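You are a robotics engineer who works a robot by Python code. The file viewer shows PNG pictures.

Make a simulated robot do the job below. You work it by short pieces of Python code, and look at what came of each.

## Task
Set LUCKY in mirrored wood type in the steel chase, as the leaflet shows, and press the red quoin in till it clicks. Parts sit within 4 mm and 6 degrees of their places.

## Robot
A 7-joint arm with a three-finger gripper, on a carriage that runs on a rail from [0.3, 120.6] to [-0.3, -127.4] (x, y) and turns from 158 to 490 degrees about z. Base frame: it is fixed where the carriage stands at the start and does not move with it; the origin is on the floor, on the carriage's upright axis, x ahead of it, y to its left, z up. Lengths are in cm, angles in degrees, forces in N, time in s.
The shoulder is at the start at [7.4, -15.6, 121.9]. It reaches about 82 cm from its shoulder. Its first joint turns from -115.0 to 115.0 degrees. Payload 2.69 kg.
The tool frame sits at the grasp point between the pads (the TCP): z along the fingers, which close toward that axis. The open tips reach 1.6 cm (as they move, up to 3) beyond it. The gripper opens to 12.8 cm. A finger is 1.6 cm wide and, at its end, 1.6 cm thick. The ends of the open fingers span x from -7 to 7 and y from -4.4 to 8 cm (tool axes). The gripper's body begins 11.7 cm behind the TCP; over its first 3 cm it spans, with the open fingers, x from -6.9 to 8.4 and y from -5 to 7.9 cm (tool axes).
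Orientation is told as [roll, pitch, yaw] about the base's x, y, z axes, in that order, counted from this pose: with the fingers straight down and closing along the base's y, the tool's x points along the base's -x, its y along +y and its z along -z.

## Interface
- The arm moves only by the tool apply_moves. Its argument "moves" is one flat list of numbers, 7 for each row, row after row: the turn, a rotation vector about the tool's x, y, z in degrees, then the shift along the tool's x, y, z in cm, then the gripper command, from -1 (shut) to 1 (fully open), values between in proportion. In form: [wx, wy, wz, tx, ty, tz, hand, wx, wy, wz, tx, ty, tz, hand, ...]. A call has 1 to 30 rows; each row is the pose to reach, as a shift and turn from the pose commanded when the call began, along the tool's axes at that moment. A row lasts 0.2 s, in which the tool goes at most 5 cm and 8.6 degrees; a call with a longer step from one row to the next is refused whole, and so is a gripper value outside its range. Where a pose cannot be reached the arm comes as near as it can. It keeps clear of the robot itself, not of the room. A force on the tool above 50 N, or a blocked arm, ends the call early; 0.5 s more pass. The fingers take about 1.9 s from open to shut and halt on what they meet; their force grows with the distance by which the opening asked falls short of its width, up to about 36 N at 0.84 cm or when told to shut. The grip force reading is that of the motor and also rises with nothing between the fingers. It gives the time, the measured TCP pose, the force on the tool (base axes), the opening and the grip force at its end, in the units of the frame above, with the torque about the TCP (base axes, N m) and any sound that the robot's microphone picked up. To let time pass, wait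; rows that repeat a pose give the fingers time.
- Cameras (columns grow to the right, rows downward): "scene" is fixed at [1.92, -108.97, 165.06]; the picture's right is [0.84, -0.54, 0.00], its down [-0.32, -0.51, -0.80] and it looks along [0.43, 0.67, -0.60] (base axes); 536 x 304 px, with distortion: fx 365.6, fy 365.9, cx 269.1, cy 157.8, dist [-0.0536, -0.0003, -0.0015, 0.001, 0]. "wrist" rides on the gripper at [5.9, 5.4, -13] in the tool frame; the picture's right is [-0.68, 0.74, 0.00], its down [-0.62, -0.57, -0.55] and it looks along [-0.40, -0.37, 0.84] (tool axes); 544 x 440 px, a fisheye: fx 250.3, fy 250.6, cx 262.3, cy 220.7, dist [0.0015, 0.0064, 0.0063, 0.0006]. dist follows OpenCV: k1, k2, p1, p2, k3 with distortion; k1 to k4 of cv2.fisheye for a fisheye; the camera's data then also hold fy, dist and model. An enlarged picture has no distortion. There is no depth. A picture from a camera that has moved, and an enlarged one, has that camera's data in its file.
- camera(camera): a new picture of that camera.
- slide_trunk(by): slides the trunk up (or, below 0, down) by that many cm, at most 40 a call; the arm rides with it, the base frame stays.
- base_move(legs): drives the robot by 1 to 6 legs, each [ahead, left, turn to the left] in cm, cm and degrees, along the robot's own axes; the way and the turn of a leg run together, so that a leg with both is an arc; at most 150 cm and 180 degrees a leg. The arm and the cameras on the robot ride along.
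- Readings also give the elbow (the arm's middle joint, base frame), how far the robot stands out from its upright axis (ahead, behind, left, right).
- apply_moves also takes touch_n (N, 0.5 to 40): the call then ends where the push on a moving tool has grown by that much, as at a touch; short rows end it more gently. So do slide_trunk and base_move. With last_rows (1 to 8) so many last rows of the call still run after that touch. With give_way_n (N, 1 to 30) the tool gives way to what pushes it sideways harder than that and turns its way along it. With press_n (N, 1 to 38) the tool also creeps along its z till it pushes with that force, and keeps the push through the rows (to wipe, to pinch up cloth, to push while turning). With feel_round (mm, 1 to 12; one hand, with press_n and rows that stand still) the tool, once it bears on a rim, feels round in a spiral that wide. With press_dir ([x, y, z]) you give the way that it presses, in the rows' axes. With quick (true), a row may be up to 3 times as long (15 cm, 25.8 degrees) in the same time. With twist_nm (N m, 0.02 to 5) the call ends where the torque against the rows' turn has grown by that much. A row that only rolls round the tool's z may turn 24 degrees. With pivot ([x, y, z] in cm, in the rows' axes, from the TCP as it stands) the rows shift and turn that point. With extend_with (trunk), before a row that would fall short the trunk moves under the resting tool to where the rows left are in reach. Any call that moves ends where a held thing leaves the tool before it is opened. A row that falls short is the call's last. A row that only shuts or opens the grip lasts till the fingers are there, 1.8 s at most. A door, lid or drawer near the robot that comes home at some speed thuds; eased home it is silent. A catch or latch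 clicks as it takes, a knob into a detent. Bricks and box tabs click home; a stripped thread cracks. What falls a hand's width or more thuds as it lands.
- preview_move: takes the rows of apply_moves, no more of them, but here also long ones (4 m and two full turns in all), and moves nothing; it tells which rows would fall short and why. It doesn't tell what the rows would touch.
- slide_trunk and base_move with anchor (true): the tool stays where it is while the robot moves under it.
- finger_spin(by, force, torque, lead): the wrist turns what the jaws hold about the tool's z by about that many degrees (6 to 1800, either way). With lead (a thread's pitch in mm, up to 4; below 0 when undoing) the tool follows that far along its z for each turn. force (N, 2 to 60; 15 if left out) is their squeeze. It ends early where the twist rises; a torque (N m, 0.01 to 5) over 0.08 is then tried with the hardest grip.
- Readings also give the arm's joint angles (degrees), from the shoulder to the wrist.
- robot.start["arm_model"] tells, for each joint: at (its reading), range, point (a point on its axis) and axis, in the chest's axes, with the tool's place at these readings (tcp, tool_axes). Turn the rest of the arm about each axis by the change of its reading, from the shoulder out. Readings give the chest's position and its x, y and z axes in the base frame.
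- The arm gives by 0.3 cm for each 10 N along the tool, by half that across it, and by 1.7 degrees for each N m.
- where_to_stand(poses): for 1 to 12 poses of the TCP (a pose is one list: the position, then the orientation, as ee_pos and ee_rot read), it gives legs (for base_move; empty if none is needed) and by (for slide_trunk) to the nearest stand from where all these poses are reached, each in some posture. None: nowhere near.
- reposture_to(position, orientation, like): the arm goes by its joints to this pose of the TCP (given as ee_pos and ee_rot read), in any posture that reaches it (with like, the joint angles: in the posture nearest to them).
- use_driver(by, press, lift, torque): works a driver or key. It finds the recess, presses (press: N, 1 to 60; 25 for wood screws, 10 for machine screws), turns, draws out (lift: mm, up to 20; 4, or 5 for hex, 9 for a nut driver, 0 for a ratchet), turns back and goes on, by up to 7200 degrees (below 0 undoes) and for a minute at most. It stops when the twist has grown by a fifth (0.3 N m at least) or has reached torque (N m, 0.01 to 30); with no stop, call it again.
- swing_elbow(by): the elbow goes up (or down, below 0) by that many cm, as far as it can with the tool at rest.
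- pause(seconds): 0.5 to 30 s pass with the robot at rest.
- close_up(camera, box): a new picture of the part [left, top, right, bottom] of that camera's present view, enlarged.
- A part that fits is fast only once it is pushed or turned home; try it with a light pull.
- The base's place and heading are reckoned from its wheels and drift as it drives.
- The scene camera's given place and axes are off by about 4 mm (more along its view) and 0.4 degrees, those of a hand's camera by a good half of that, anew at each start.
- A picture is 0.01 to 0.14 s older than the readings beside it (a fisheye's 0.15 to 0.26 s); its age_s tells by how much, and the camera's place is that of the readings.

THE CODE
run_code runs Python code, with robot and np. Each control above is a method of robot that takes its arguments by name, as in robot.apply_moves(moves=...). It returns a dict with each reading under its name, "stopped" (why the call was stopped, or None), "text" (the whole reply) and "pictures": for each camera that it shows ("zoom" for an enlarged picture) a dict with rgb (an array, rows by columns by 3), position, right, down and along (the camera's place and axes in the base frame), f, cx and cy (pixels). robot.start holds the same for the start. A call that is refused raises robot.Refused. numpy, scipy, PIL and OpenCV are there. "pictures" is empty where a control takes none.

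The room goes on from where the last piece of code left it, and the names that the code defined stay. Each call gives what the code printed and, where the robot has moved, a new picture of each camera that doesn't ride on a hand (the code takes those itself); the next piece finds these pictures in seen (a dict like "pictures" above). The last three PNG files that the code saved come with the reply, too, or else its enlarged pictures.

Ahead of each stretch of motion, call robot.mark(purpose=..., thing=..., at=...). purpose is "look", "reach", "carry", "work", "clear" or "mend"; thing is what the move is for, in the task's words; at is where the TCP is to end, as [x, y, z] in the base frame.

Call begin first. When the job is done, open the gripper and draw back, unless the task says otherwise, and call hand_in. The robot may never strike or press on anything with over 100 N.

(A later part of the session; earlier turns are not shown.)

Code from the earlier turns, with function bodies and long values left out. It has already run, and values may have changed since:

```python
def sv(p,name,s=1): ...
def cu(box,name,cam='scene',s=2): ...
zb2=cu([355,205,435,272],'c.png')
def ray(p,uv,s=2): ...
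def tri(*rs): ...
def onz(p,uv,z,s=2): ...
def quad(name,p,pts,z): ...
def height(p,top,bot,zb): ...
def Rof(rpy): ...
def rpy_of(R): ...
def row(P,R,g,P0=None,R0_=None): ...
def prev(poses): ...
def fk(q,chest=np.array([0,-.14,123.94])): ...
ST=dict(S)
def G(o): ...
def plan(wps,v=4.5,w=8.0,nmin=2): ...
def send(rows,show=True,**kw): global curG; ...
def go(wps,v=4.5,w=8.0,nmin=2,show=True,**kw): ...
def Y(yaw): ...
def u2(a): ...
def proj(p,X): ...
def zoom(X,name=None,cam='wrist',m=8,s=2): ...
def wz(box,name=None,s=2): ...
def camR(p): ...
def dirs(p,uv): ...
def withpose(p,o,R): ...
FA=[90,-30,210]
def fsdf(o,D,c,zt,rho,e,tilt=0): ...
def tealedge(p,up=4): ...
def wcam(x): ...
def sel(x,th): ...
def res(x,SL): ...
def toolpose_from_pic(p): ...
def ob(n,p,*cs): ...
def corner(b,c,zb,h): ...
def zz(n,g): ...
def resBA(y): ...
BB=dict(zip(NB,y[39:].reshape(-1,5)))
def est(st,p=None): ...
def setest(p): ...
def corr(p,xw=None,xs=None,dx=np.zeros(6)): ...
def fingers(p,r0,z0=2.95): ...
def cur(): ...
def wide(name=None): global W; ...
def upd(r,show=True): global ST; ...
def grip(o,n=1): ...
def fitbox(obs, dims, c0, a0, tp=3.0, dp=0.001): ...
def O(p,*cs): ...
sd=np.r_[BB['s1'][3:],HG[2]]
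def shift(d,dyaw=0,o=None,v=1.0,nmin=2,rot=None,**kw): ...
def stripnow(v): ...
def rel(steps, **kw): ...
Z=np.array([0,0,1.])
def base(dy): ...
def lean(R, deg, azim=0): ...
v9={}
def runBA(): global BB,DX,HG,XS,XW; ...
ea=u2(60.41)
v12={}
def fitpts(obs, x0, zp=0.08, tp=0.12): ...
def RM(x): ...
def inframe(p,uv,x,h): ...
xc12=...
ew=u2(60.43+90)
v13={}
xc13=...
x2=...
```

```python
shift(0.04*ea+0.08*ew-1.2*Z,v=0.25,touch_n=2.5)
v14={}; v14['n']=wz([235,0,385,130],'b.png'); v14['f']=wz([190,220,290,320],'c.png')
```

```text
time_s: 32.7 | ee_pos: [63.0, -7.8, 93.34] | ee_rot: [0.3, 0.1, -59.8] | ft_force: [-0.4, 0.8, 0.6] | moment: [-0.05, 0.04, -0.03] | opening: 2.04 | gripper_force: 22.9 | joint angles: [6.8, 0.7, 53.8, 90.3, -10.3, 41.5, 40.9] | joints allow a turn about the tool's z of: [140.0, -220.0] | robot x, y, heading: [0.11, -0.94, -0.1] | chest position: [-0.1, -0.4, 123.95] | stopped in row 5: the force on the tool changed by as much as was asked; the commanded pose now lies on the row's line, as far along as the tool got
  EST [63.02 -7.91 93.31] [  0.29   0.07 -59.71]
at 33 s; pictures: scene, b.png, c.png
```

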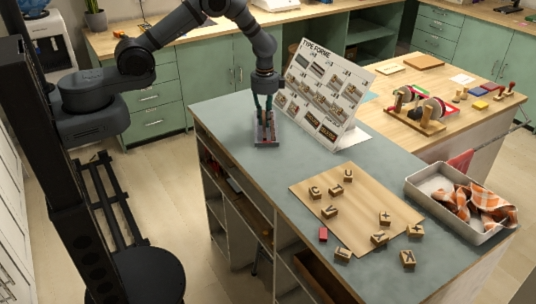

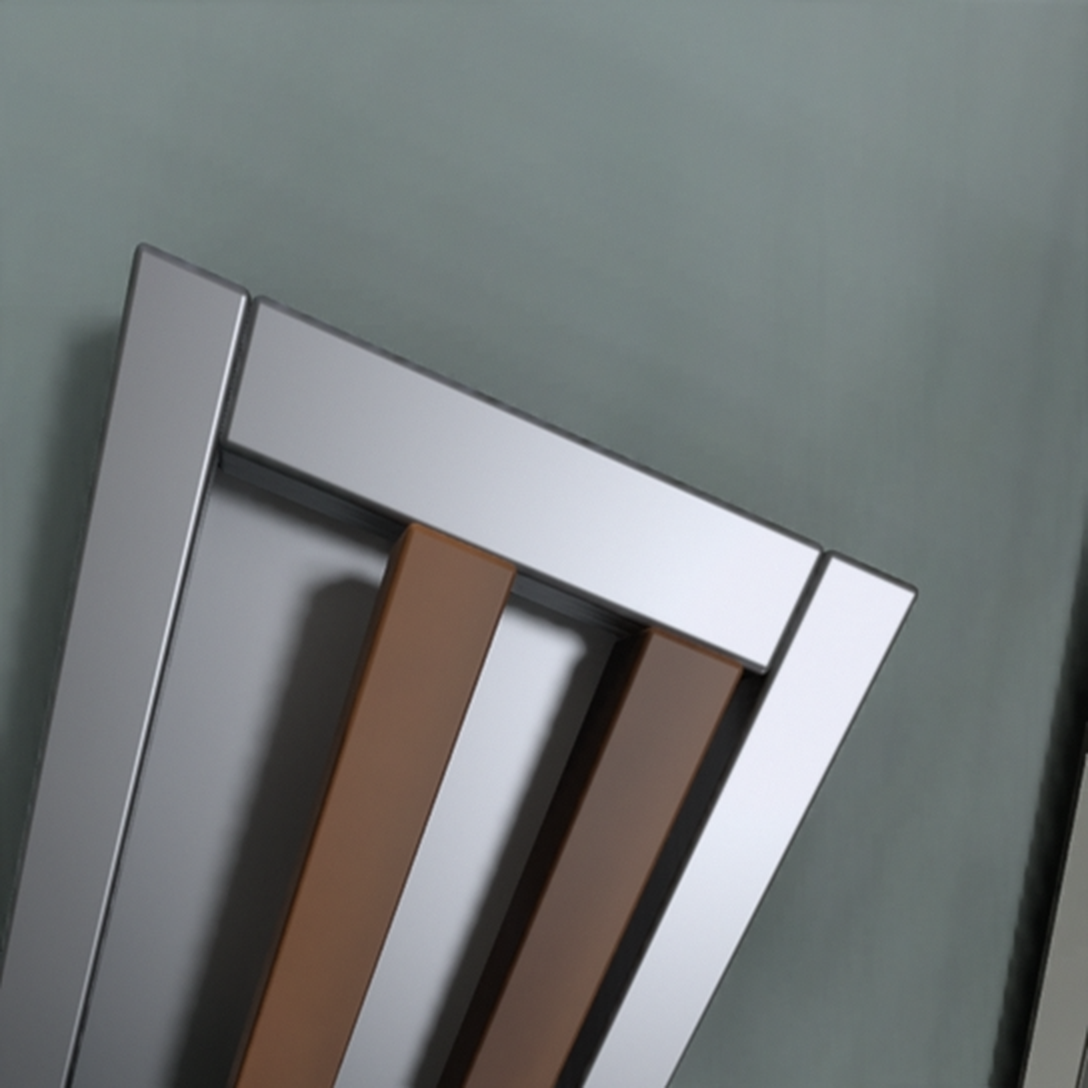

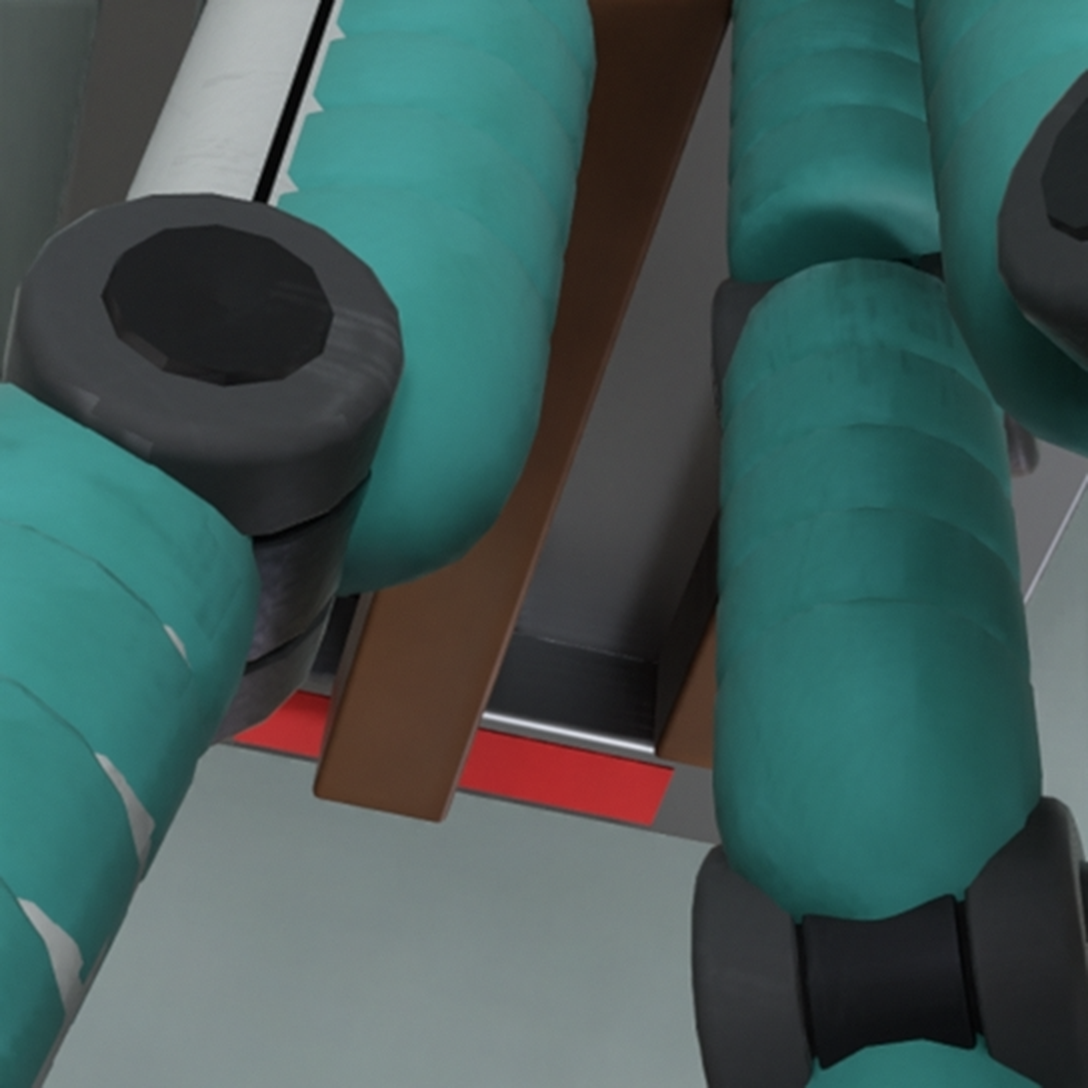

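```python
xc14=fitpts(O(v14['n'],(11.53,4.39,0,138,239),(11.53,-4.39,0,920,589),(11.53,3.22,0,252,291),(11.53,-3.22,0,828,547),(10.38,3.22,0,220,441),(10.38,-3.22,0,766,674))+O(v14['f'],(-10.58,-2.02,0.02,675,768),(-11.40,-2.02,0.02,653,826)),[63,-8,90.1,60.4]); print(xc14)
x2=fitbox(O(v14['n'],(1,1,1,412,521),(1,-1,1,517,568))+O(v14['f'],(-1,1,1,312,796),(-1,-1,1,444,824)),sd,[63,-8,92],60,tp=1.5); print(x2)
print(RM(xc14).T@(x2[:3]-xc14[:3]))
for s in (1,-1): print(RM(xc14).T@(x2[:3]+RM(x2)@[s*10.3,0,-1.25]-xc14[:3]))
```

```text
res px [ 0.5 -0.  -0.3 -0.5  1.3 -0.2 -1.  -0.4 -0.5  1.1  0.3  0.1  0.3  0.7 -0.5 -0.4]
[63.14 -8.03 90.31 60.44 -0.   -0.23]
  rms px 0.46
[62.54 -7.81 91.47 60.29 -0.37  0.44 20.6   1.14  1.25]
[-0.09  0.63  1.16]
[10.19  0.6  -0.21]
[-10.41   0.66   0.03]
at 33 s; pictures: none, as the robot has not moved
```

```python
d=0.17*ea+0.05*ew
rel([(d*.7+.03*Z,1.4),(d+.03*Z,1.4)]+[(d-0.03*ea*(s>.3)-s*Z,1.4) for s in (.1,.25,.45,.6,.68)],touch_n=2.5)
v15={}; v15['n']=wz([235,0,385,130],'b.png'); v15['f']=wz([190,220,290,320],'c.png')
```

```text
time_s: 34.2 | ee_pos: [62.94, -7.7, 92.63] | ee_rot: [0.3, 0.1, -59.8] | ft_force: [1.1, 0.2, -0.6] | moment: [-0.01, -0.01, 0.01] | opening: 2.04 | gripper_force: 23.2 | joint angles: [6.6, 0.8, 54.6, 90.3, -9.9, 40.5, 41.2] | joints allow a turn about the tool's z of: [140.0, -220.0] | robot x, y, heading: [0.11, -0.94, -0.1] | chest position: [-0.09, -0.41, 123.95]
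  EST [62.97 -7.76 92.66] [  0.32   0.14 -59.71]
at 34 s; pictures: scene, b.png, c.png
```

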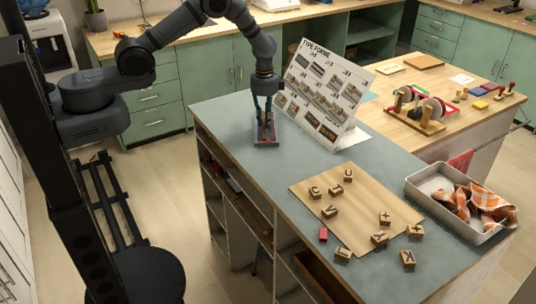

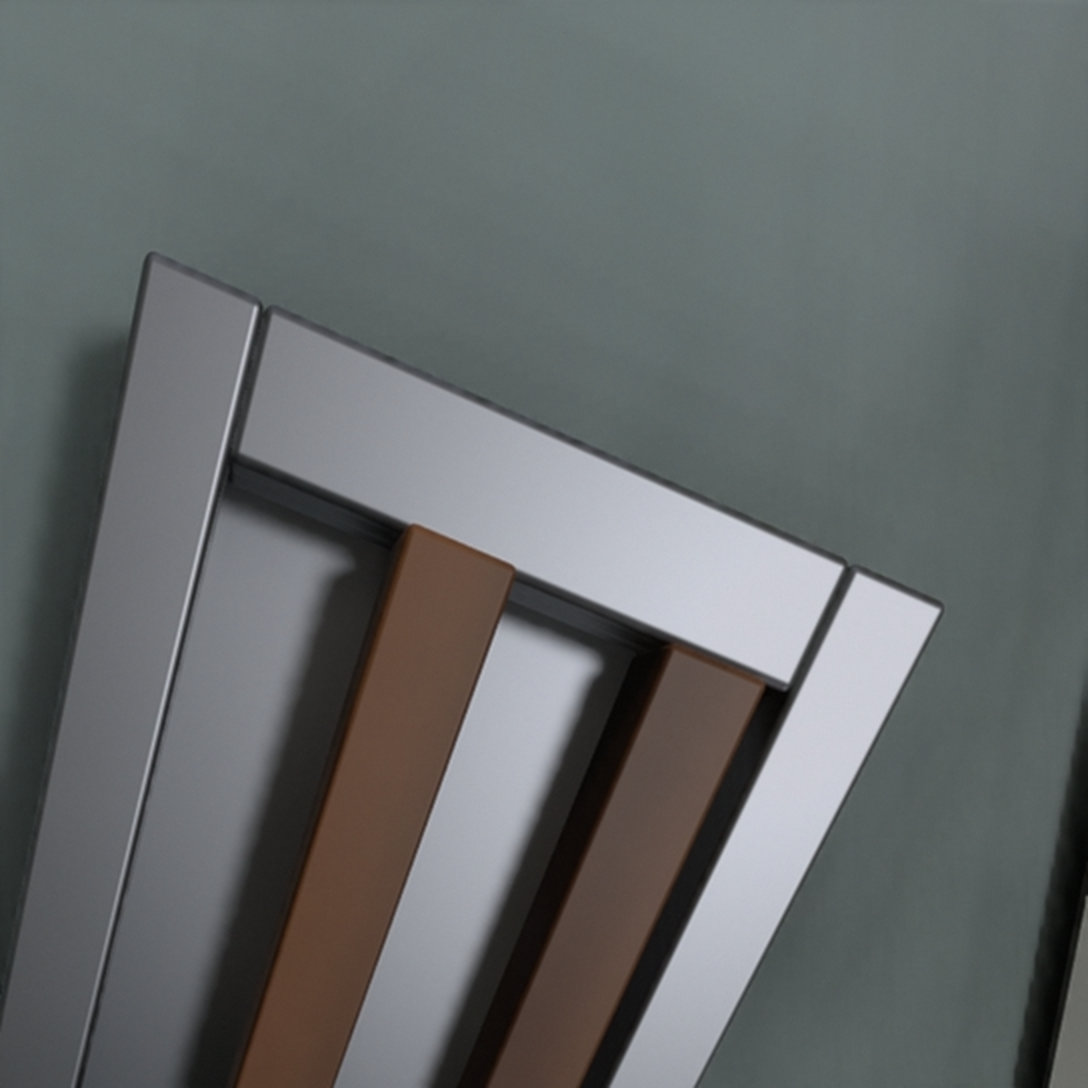

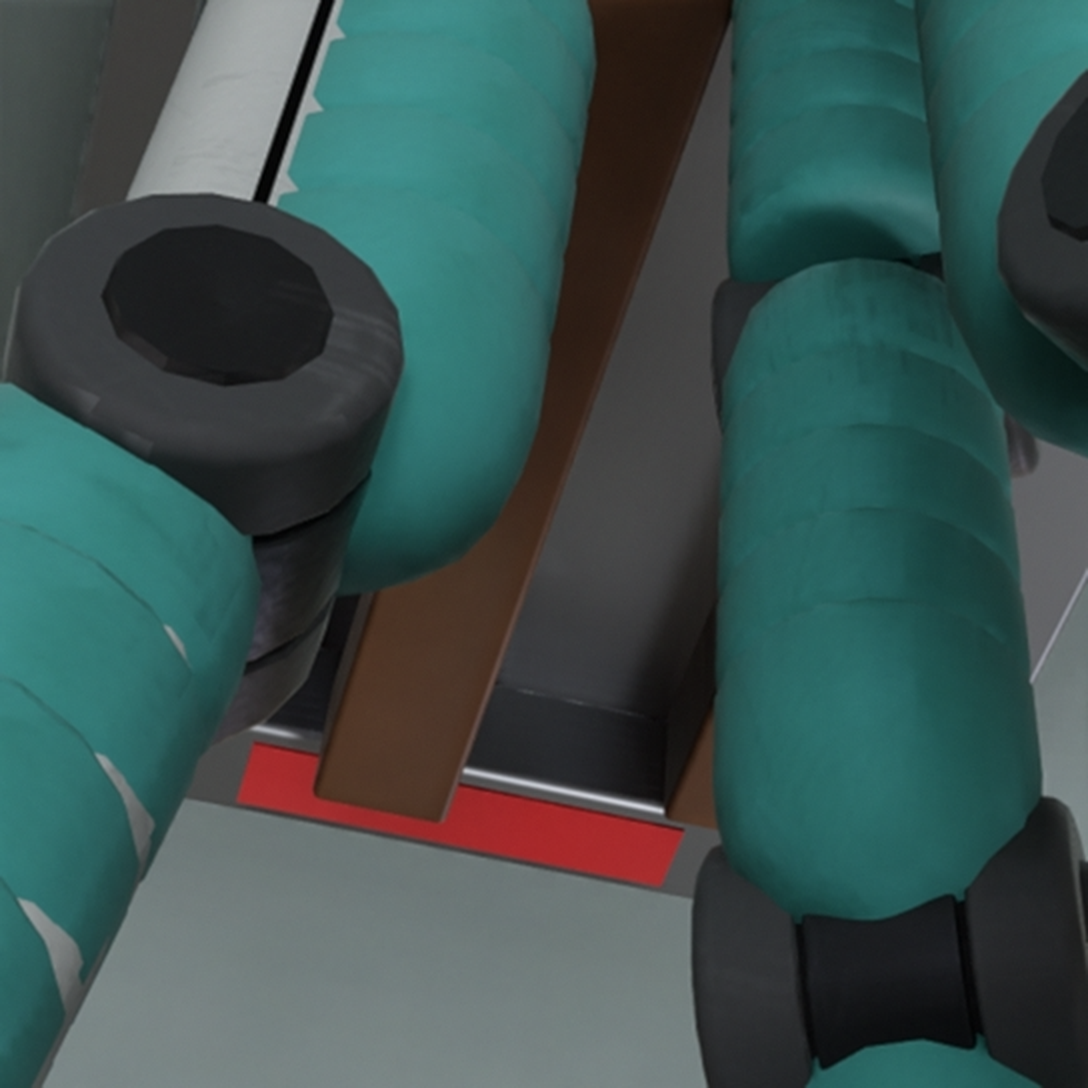

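```python
xc15=fitpts(O(v15['n'],(11.53,4.39,0,147,248),(11.53,-4.39,0,947,605),(11.53,3.22,0,265,302),(11.53,-3.22,0,852,562),(10.38,3.22,0,232,453),(10.38,-3.22,0,788,692))+O(v15['f'],(-10.58,-2.02,0.02,685,829),(-11.40,-2.02,0.02,663,888),(-10.58,1.97,0.02,255,743),(-11.40,1.97,0.02,238,803)),[63,-8,90.2,60.4]); print(xc15)
x2=fitbox(O(v15['n'],(1,1,1,412,521),(1,-1,1,517,568))+O(v15['f'],(-1,1,1,312,796),(-1,-1,1,444,824)),sd,[63,-8,92],60,tp=1.5); print(x2)
print(RM(xc15).T@(x2[:3]-xc15[:3]))
for s in (1,-1): print(RM(xc15).T@(x2[:3]+RM(x2)@[s*10.3,0,-1.25]-xc15[:3]))
def tips(x,r=None,zt=2.93):
    P,R=cur(); r=ST['opening']/2+.8 if r is None else r
    return np.array([RM(x).T@(P+R@(r*u2(a)+[0,0,zt])-x[:3]) for a in FA])
print(tips(xc15))
```

```text
res px [ 0.5  0.2 -0.3 -0.5  0.8 -0.4 -0.4 -0.2 -1.3  2.   0.6 -0.1  0.5  0.9 -0.6 -0.6 -0.1  0.3 -0.  -0.2]
[63.16 -8.1  90.16 60.46  0.01 -0.09]
  rms px 0.46
[62.5  -7.66 90.82 60.28 -0.34  0.39 20.6   1.14  1.25]
[0.06 0.79 0.66]
[10.35  0.75 -0.68]
[-10.25   0.82  -0.51]
[[ 1.79 -0.59 -0.43]
 [ 0.22  2.15 -0.44]
 [-1.36 -0.58 -0.44]]
at 34 s; pictures: none, as the robot has not moved
```

```python
P,R=cur()
robot.mark(purpose='mend',thing='first furniture strip',at=[float(v) for v in P-.7*ew-.15*Z])
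rel([(-s*ew-.15*Z,1.4) for s in (.25,.45,.55,.62,.69,.76,.83,.9,.97)],touch_n=3)
print(tips(xc15))
v16={}; v16['n']=wz([235,0,385,130],'b.png'); v16['f']=wz([190,220,290,320],'c.png'); zs_=cu([225,103,310,152],'a.png')
```

```text
time_s: 36.6 | ee_pos: [63.56, -7.98, 92.43] | ee_rot: [0.3, 0.1, -59.8] | ft_force: [0.3, 0.5, -0.7] | moment: [0.02, -0.01, -0.01] | opening: 2.04 | gripper_force: 23.4 | joint angles: [6.8, 0.8, 55.8, 88.0, -10.3, 41.9, 40.6] | joints allow a turn about the tool's z of: [140.0, -220.0] | robot x, y, heading: [0.11, -0.94, -0.1] | chest position: [-0.09, -0.4, 123.95] | stopped in row 9: the force on the tool changed by as much as was asked; the commanded pose now lies on the row's line, as far along as the tool got
  EST [63.53 -8.06 92.45] [  0.33   0.13 -59.72]
[[ 1.81 -1.22 -0.64]
 [ 0.24  1.51 -0.64]
 [-1.35 -1.21 -0.65]]
at 37 s; pictures: scene, b.png, c.png, a.png
```

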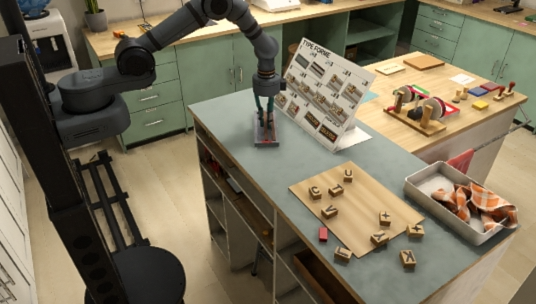

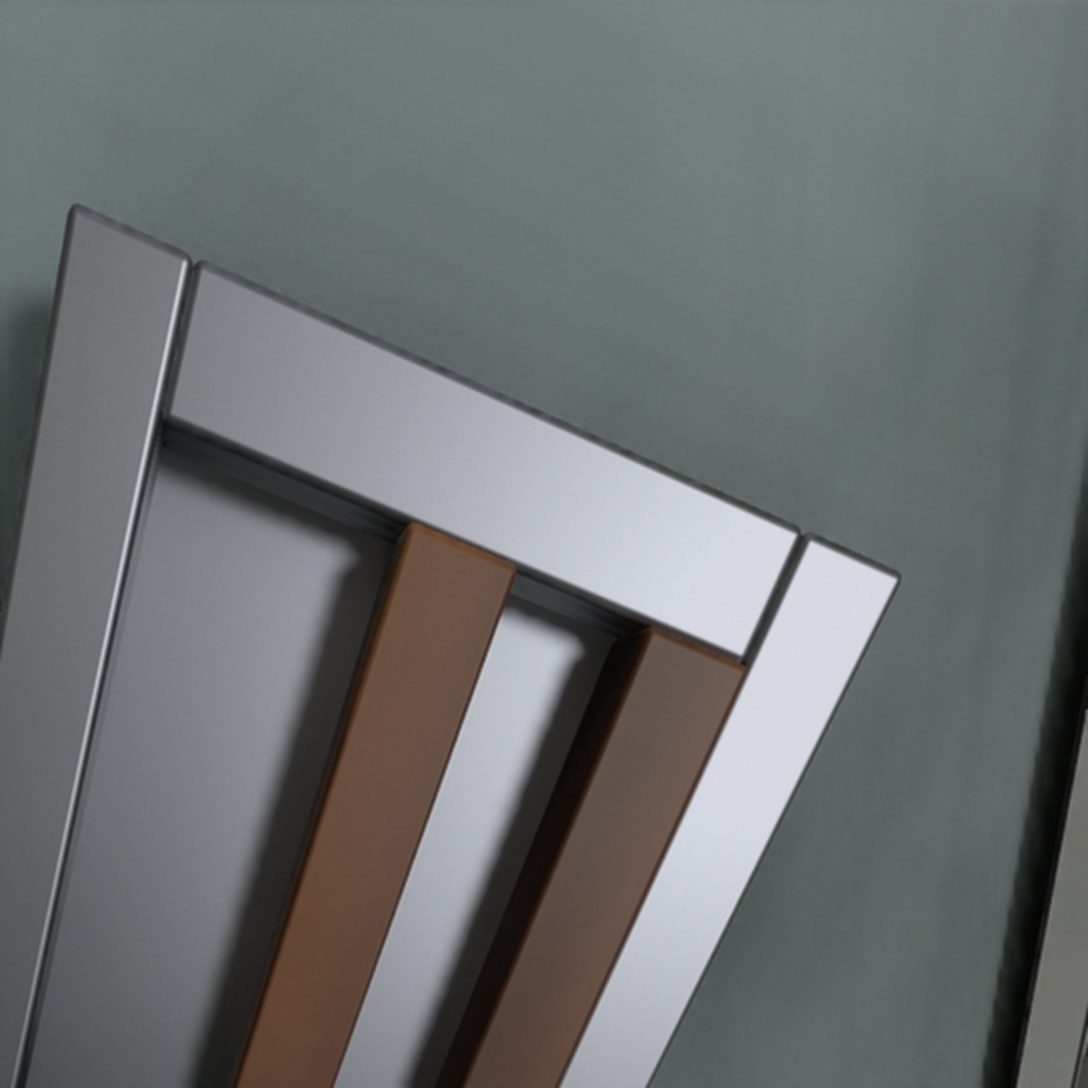

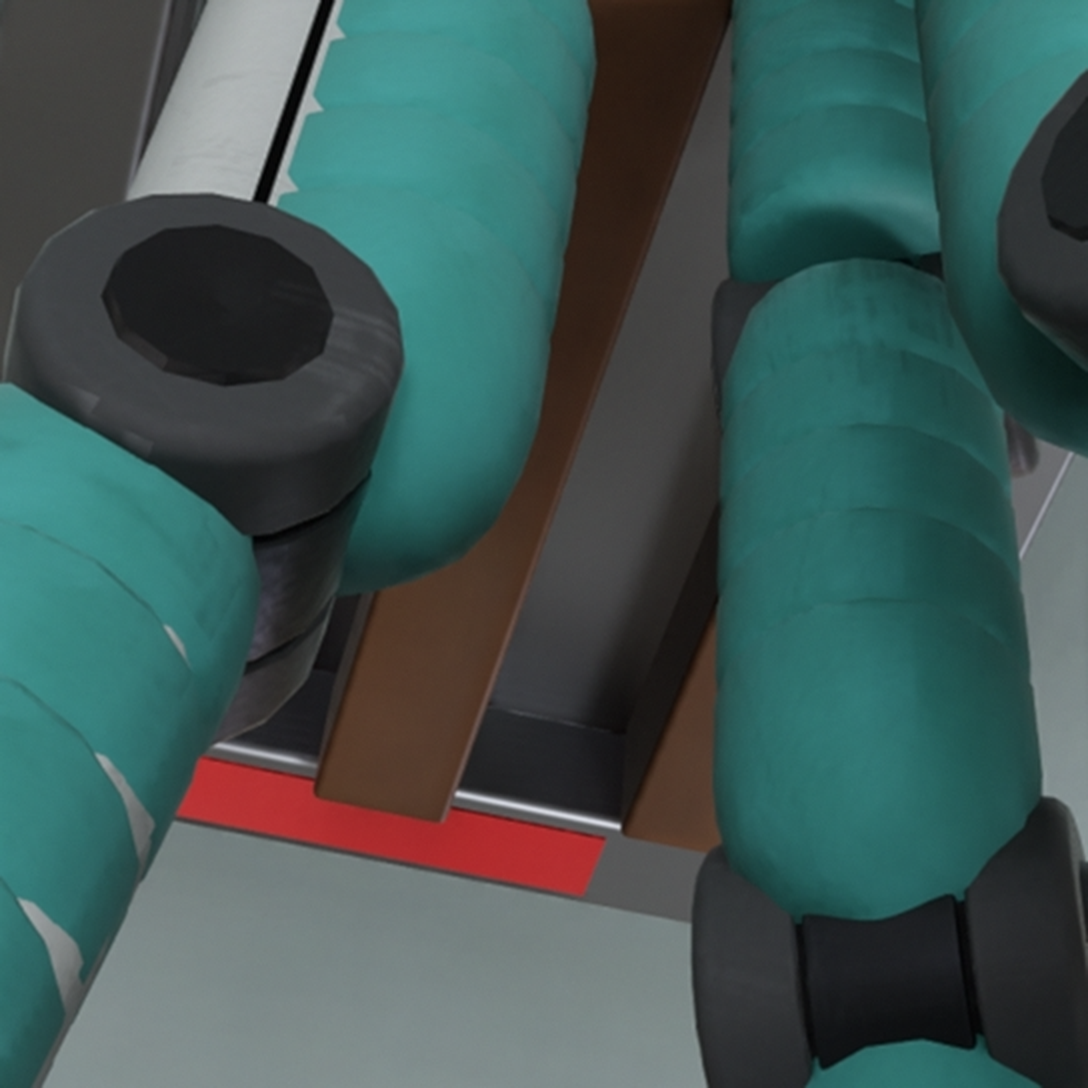

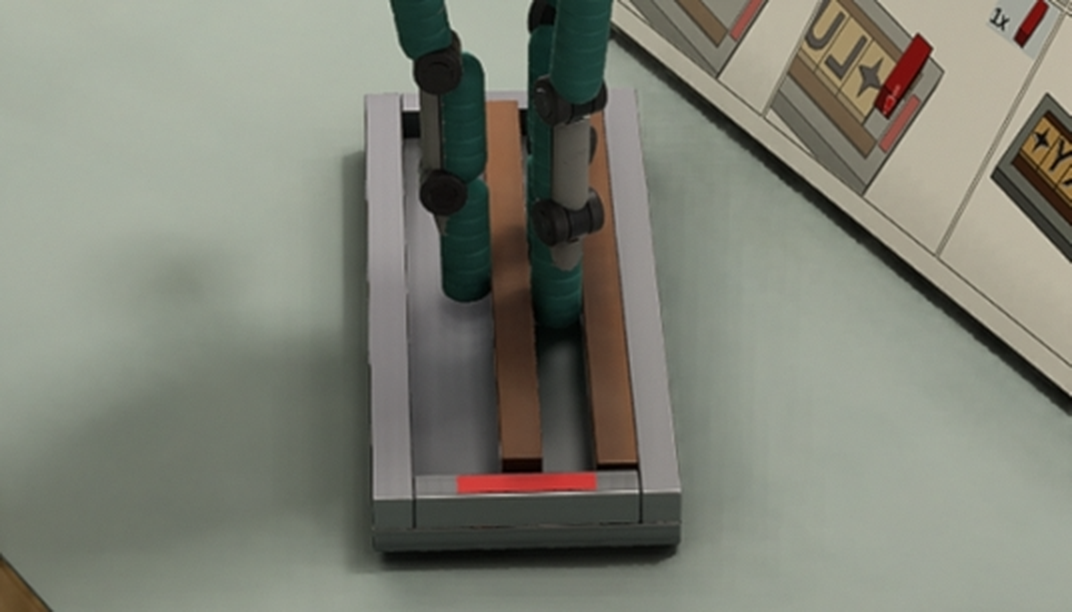

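```python
P,R=cur()
robot.mark(purpose='carry',thing='second furniture strip',at=[float(v) for v in P+.48*ew-.1*Z])
d=.48*ew-.04*ea
rel([(d*.7,1.4),(d-.1*Z,1.4),(d-.1*Z,2.6),(d+.5*Z,2.6),(d+1.25*Z,2.6)]); T=tips(xc15); print(T)
P,R=cur(); w0=(RM(xc15).T@(P-xc15[:3]))[1]; s=1.19-w0; dz=-0.62-(T[0,2]+.08); print(w0,s,dz)
robot.mark(purpose='work',thing='second furniture strip',at=[float(v) for v in P+(3.48-w0)*ew+dz*Z])
rel([(0*Z,7.2),(.55*s*ew,7.2),(s*ew-.1*Z,7.2),(s*ew+.6*dz*Z,7.2),(s*ew+dz*Z,7.2)]); print(tips(xc15,zt=2.85))
wide('a.png'); zs_=cu([225,103,310,152],'b.png')
```

```text
time_s: 38.1 | ee_pos: [63.17, -7.87, 93.57] | ee_rot: [0.5, 0.1, -59.7] | ft_force: [0.1, 0.2, 0.8] | moment: [0.02, 0.0, -0.01] | opening: 2.57 | gripper_force: 0.0 | joint angles: [6.8, 0.8, 53.2, 90.4, -10.3, 41.9, 40.5] | joints allow a turn about the tool's z of: [140.0, -220.0] | robot x, y, heading: [0.11, -0.94, -0.1] | chest position: [-0.1, -0.41, 123.95]
  EST [63.15 -7.96 93.67] [  0.48   0.03 -59.66]
[[ 1.94 -0.98  0.59]
 [ 0.14  2.15  0.56]
 [-1.67 -0.97  0.57]]
0.07692053804203323 1.1130794619579667 -1.2876485595781144
time_s: 40.4 | ee_pos: [61.98, -7.41, 92.25] | ee_rot: [0.4, 0.1, -59.7] | ft_force: [0.4, -0.6, -0.3] | moment: [0.05, -0.01, -0.02] | opening: 7.25 | gripper_force: 0.0 | joint angles: [6.3, 1.1, 53.7, 93.8, -9.0, 37.3, 42.0] | joints allow a turn about the tool's z of: [140.0, -220.0] | robot x, y, heading: [0.11, -0.94, -0.1] | chest position: [-0.1, -0.41, 123.95]
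  EST [62.   -7.53 92.33] [  0.43   0.07 -59.65]
[[ 3.77 -0.93 -0.66]
 [-0.05  5.71 -0.7 ]
 [-3.89 -0.92 -0.7 ]]
at 40 s; pictures: scene, a.png, b.png
```

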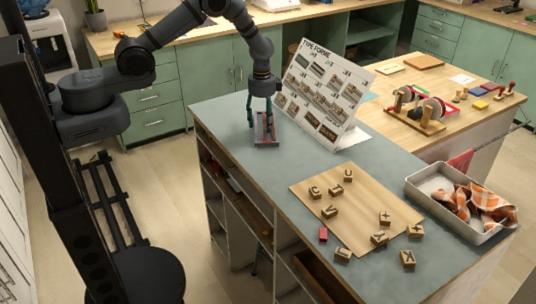

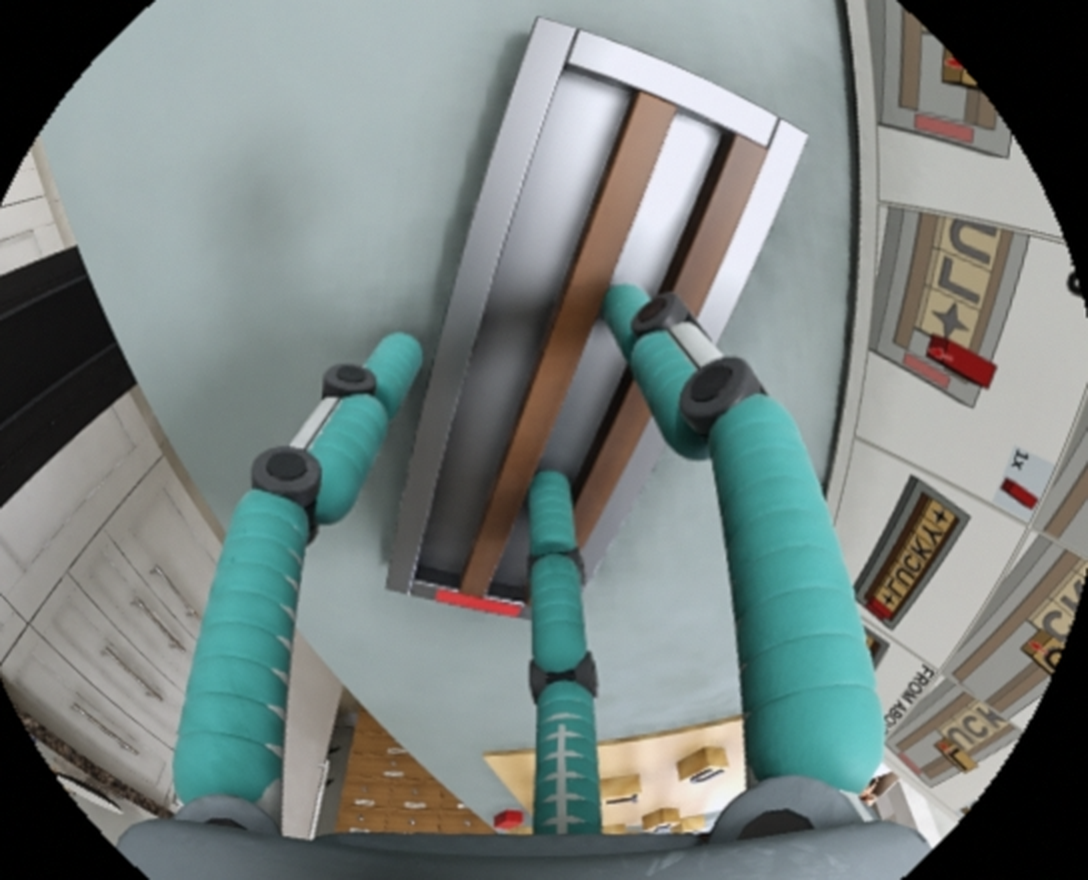

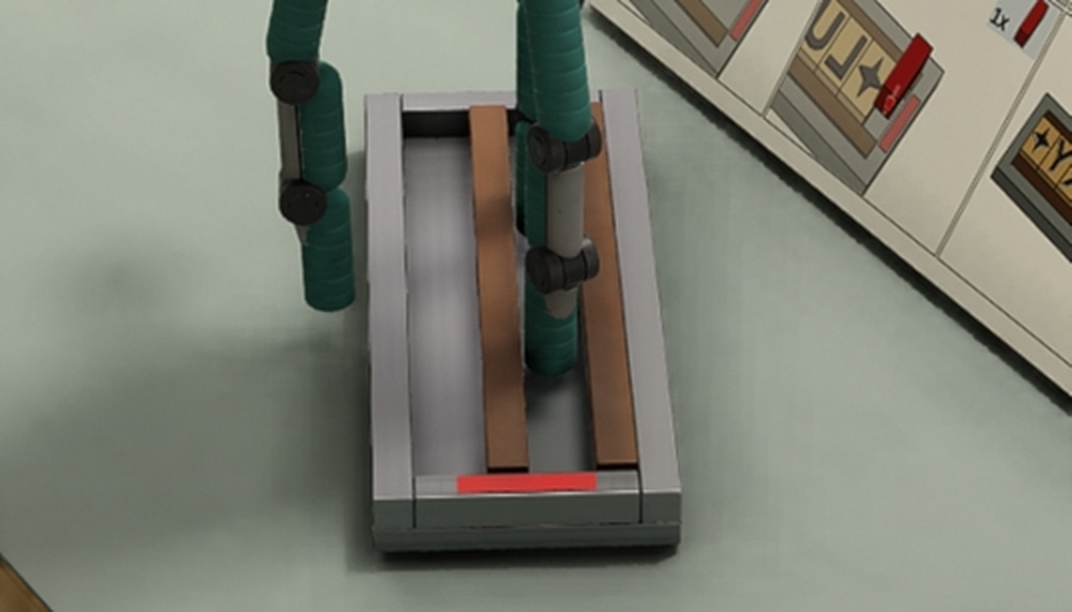

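```python
rel([(s*ew,7.2) for s in (.5,1,1.5,1.8,1.95,2.05,2.12,2.19,2.26,2.33,2.4,2.47,2.15,1.85)],touch_n=3,last_rows=2)
print(tips(xc15,zt=2.85))
wide('a.png'); v17={}; v17['n']=wz([275,0,435,140],'b.png'); v17['f']=wz([195,215,325,330],'c.png')
```

```text
time_s: 43.7 | ee_pos: [60.55, -6.45, 92.41] | ee_rot: [0.3, 0.1, -59.7] | ft_force: [-0.7, 0.3, -0.1] | moment: [0.0, 0.01, 0.02] | opening: 7.25 | gripper_force: 0.0 | joint angles: [5.4, 1.2, 51.7, 99.2, -7.9, 33.5, 43.7] | joints allow a turn about the tool's z of: [140.0, -220.0] | robot x, y, heading: [0.11, -0.94, -0.1] | chest position: [-0.07, -0.43, 123.95]
  EST [60.51 -6.54 92.35] [  0.37   0.13 -59.63]
[[ 3.9   0.85 -0.64]
 [ 0.08  7.5  -0.67]
 [-3.77  0.87 -0.68]]
at 44 s; pictures: scene, a.png, b.png, c.png
```

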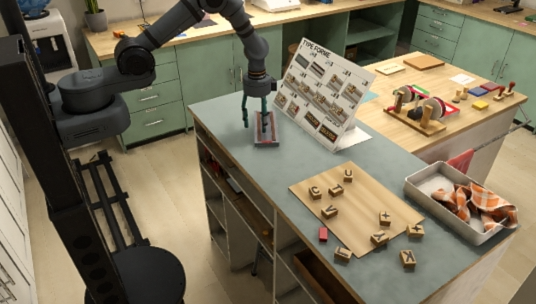

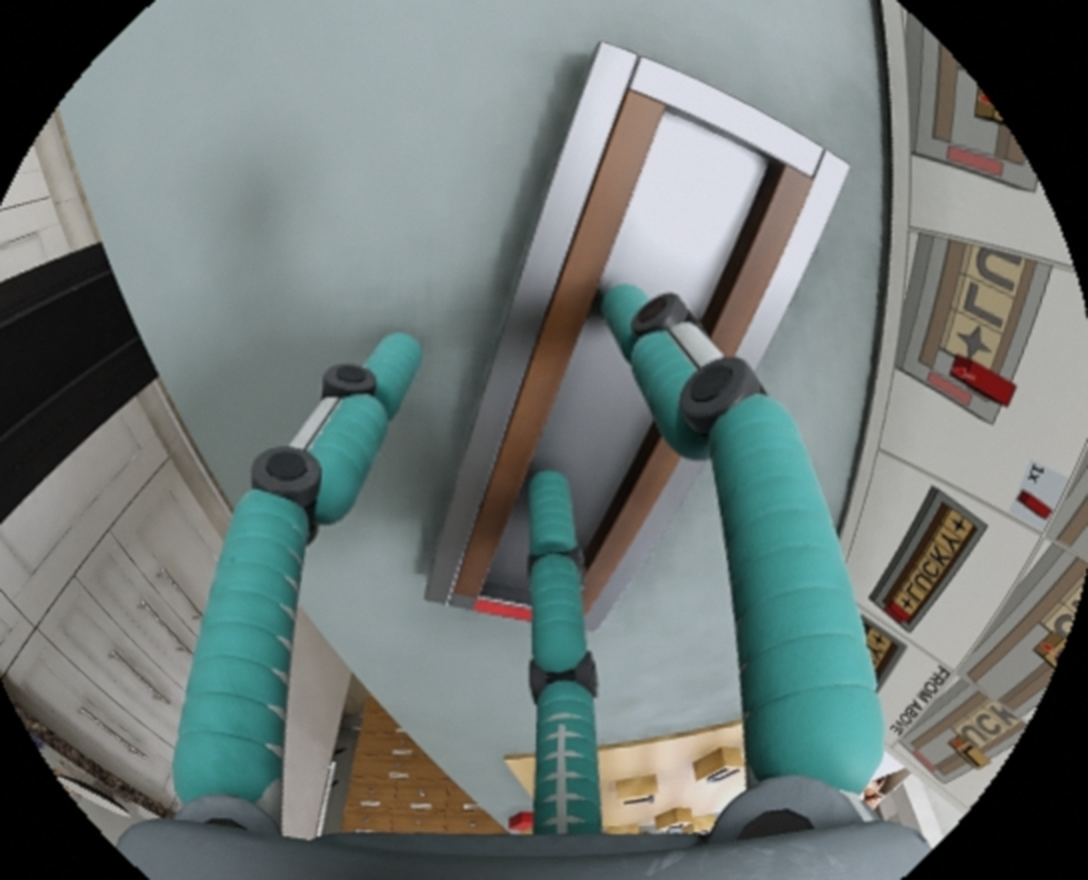

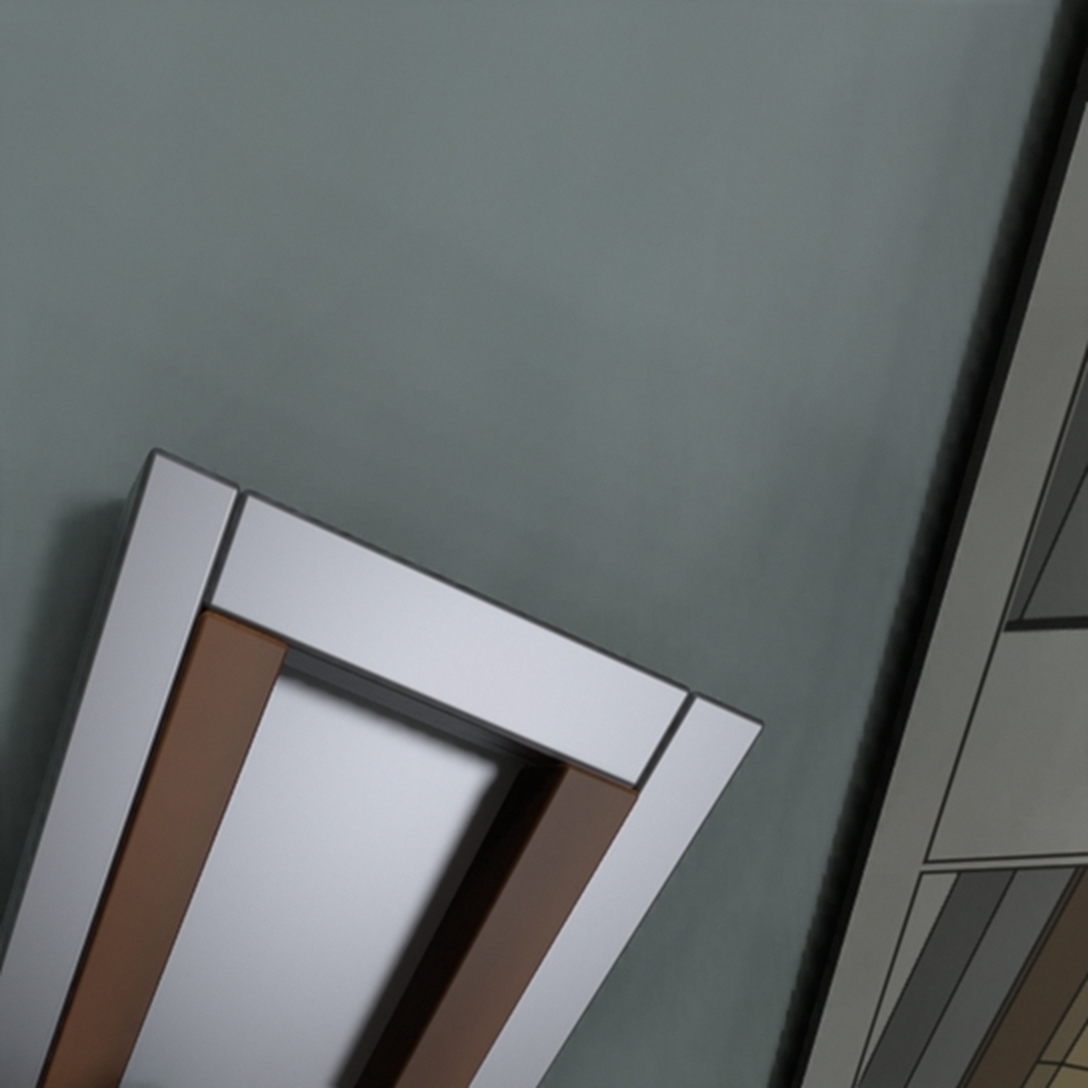

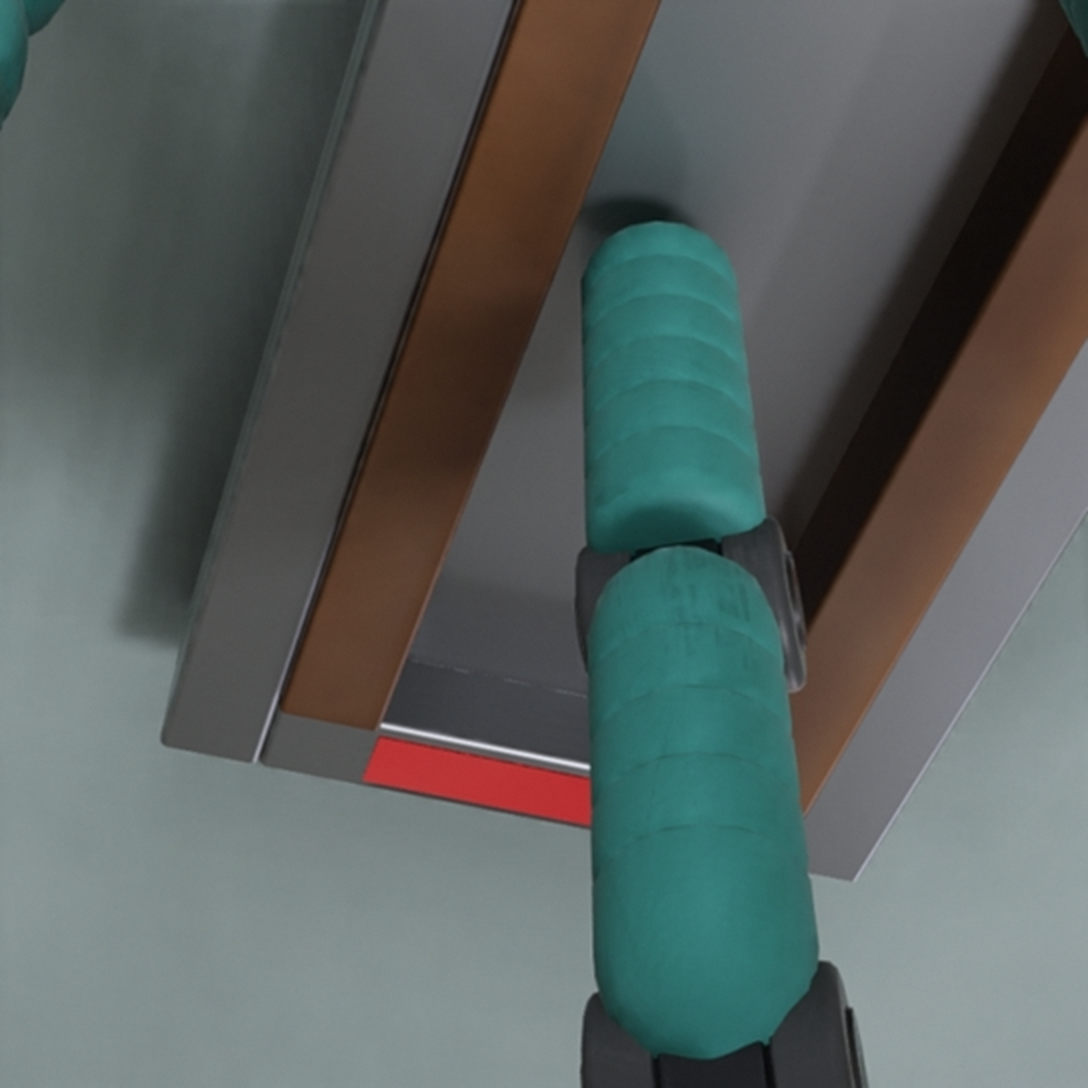

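```python
xc17=fitpts(O(v17['n'],(11.53,4.39,0,154,446),(11.53,-4.39,0,766,724),(11.53,3.22,0,244,486),(11.53,-3.22,0,694,690))+O(v17['f'],(-11.53,4.39,0,160,743),(-11.53,-4.39,0,856,882),(-11.53,3.22,0,260,764),(-10.58,1.97,0.02,380,737),(-11.40,1.97,0.02,362,782)),[63,-8,90.2,60.4]); print(xc17)
for p,uv in ((v17['n'],(205,609)),(v17['n'],(289,648)),(v17['n'],(120,1087)),(v17['f'],(660,0)),(v17['f'],(378,730)),(v17['f'],(282,711)),(v17['n'],(568,763)),(v17['n'],(639,792)),(v17['n'],(396,1087)),(v17['n'],(470,1087)),(v17['f'],(1087,116)),(v17['f'],(1087,343)),(v17['f'],(806,815))): print(inframe(p,uv,xc17,.29))
zs_=cu([225,103,310,152],'b.png')
```

```text
res px [ 0.  -0.   0.1 -0.7  0.5  0.5 -0.4 -0.2  0.4  1.4 -0.7  0.3 -0.9  0.5  0.1 -0.5  0.5 -1.1]
[63.11 -8.14 90.18 60.46 -0.02 -0.07]
[10.32  3.24  0.29]
[10.29  2.08  0.29]
[4.67 2.06 0.29]
[-0.12  2.09  0.29]
[-10.16   2.08   0.29]
[-10.17   3.2    0.29]
[10.32 -2.01  0.29]
[10.33 -3.13  0.29]
[ 5.95 -2.08  0.29]
[ 6.3  -3.19  0.29]
[-0.12 -2.03  0.29]
[-2.55 -3.2   0.29]
[-10.13  -3.16   0.29]
at 44 s; pictures: b.png
```

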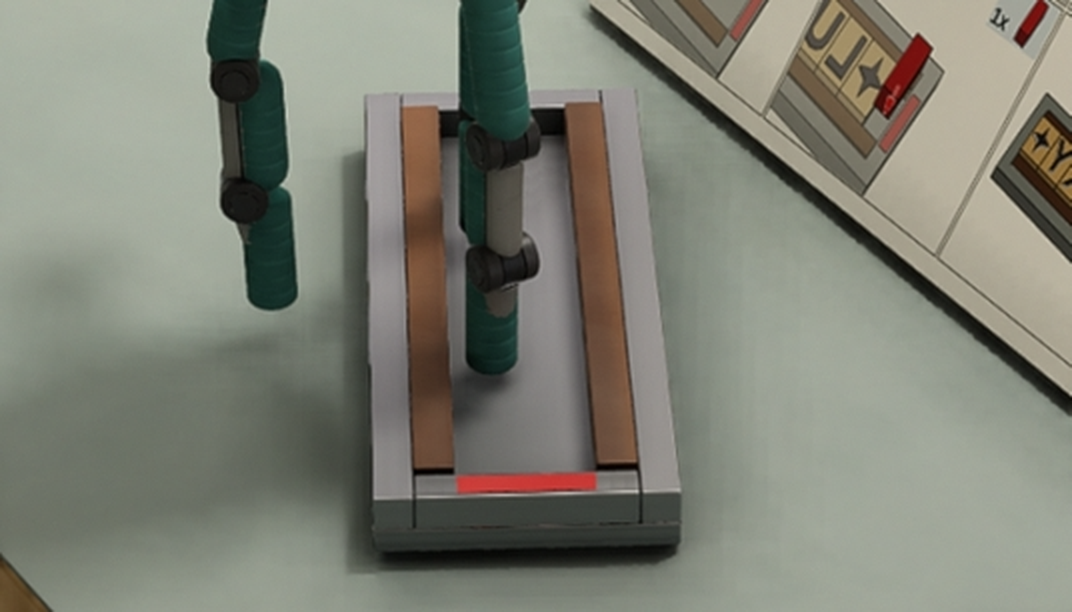

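```python
BL=3.95; BH=2.0
# leaning star, in the map frame
p_=dict(v9['S2']); T_=setest(p_)['T']; p_['T']=(T_[0]+DX[10][:3],T_[1])
xS2=fitbox(O(zb2,(1,-1,1,801,262),(1,1,1,780,185),(-1,1,1,650,174),(-1,-1,1,668,250),(-1,-1,0,646,288),(1,-1,0,777,301))+O(p_,(-1,1,1,505,539),(-1,-1,1,309,628),(1,-1,1,559,785),(1,1,1,750,702),(1,1,0,757,543),(-1,1,0,521,373),(-1,-1,0,335,468)),np.array([BL,2.77,BH]),[70,-74.5,90.5],-40,tp=20); print(xS2)
PB=1.594*u2(30)+[0,0,2.17]   # block's top centre in the tool frame
def pickpose(top,R): return np.array(top)-R@PB
def travel(tg,Rg,yb,o,name,prevname,zc=97.3,carry=False):
    P,R=cur(); y0=ST['robot x, y, heading'][1]; dy=yb-y0
    E=np.array([tg[0],tg[1]-dy,zc])
    if carry: robot.mark(purpose='carry',thing=name,at=[float(v) for v in tg])
    else: robot.mark(purpose='clear',thing=prevname,at=[float(v) for v in E])
    y1=rpy_of(R)[2]; 
    wp=[(P+2.6*Z,R,None)]
    if isinstance(Rg,tuple): wp.append(((P+2.6*Z+E)/2+.6*Z,Rg[0],o)); Rg=Rg[1]
    go(wp+[(E,Rg,o)],show=False)
    assert ST['stopped'] is None,ST['text']
    if not carry: robot.mark(purpose='reach',thing=name,at=[float(v) for v in tg])
    base(dy)
def look(c,half,name='a.png'):
    X=np.array([np.array(c)+[i*half,j*half,0] for i,j in ((1,0),(-1,0),(0,1),(0,-1),(.7,.7),(-.7,.7),(.7,-.7),(-.7,-.7))]); return zoom(X,name,m=0)
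b=BB['S1']; Rg=Y(b[2]-60); tg=pickpose([b[0],b[1],90.81],Rg); print(tg)
travel(tg,Rg,-54,6.0,'first star block','second furniture strip')
pk=look([b[0],b[1],90.5],4.5)
```

```text
rms px 0.58
[ 69.94 -74.65  90.5  -35.     6.9    4.89   3.95   2.77   2.  ]
[ 67.33 -67.95  92.98]
time_s: 48.9 | ee_pos: [67.23, -65.48, 97.29] | ee_rot: [-0.2, 0.0, -12.9] | ft_force: [1.0, 0.7, 0.5] | moment: [-0.02, -0.01, 0.0] | opening: 5.84 | gripper_force: 0.0 | joint angles: [15.9, -4.1, 58.6, 66.6, -17.6, 64.3, -16.3] | robot x, y, heading: [0.0, -51.18, 0.1] | chest position: [-0.1, -51.32, 123.82]
  EST [ 67.31 -65.54  97.3 ] [ -0.18   0.03 -12.87]
at 49 s; pictures: scene, a.png
```

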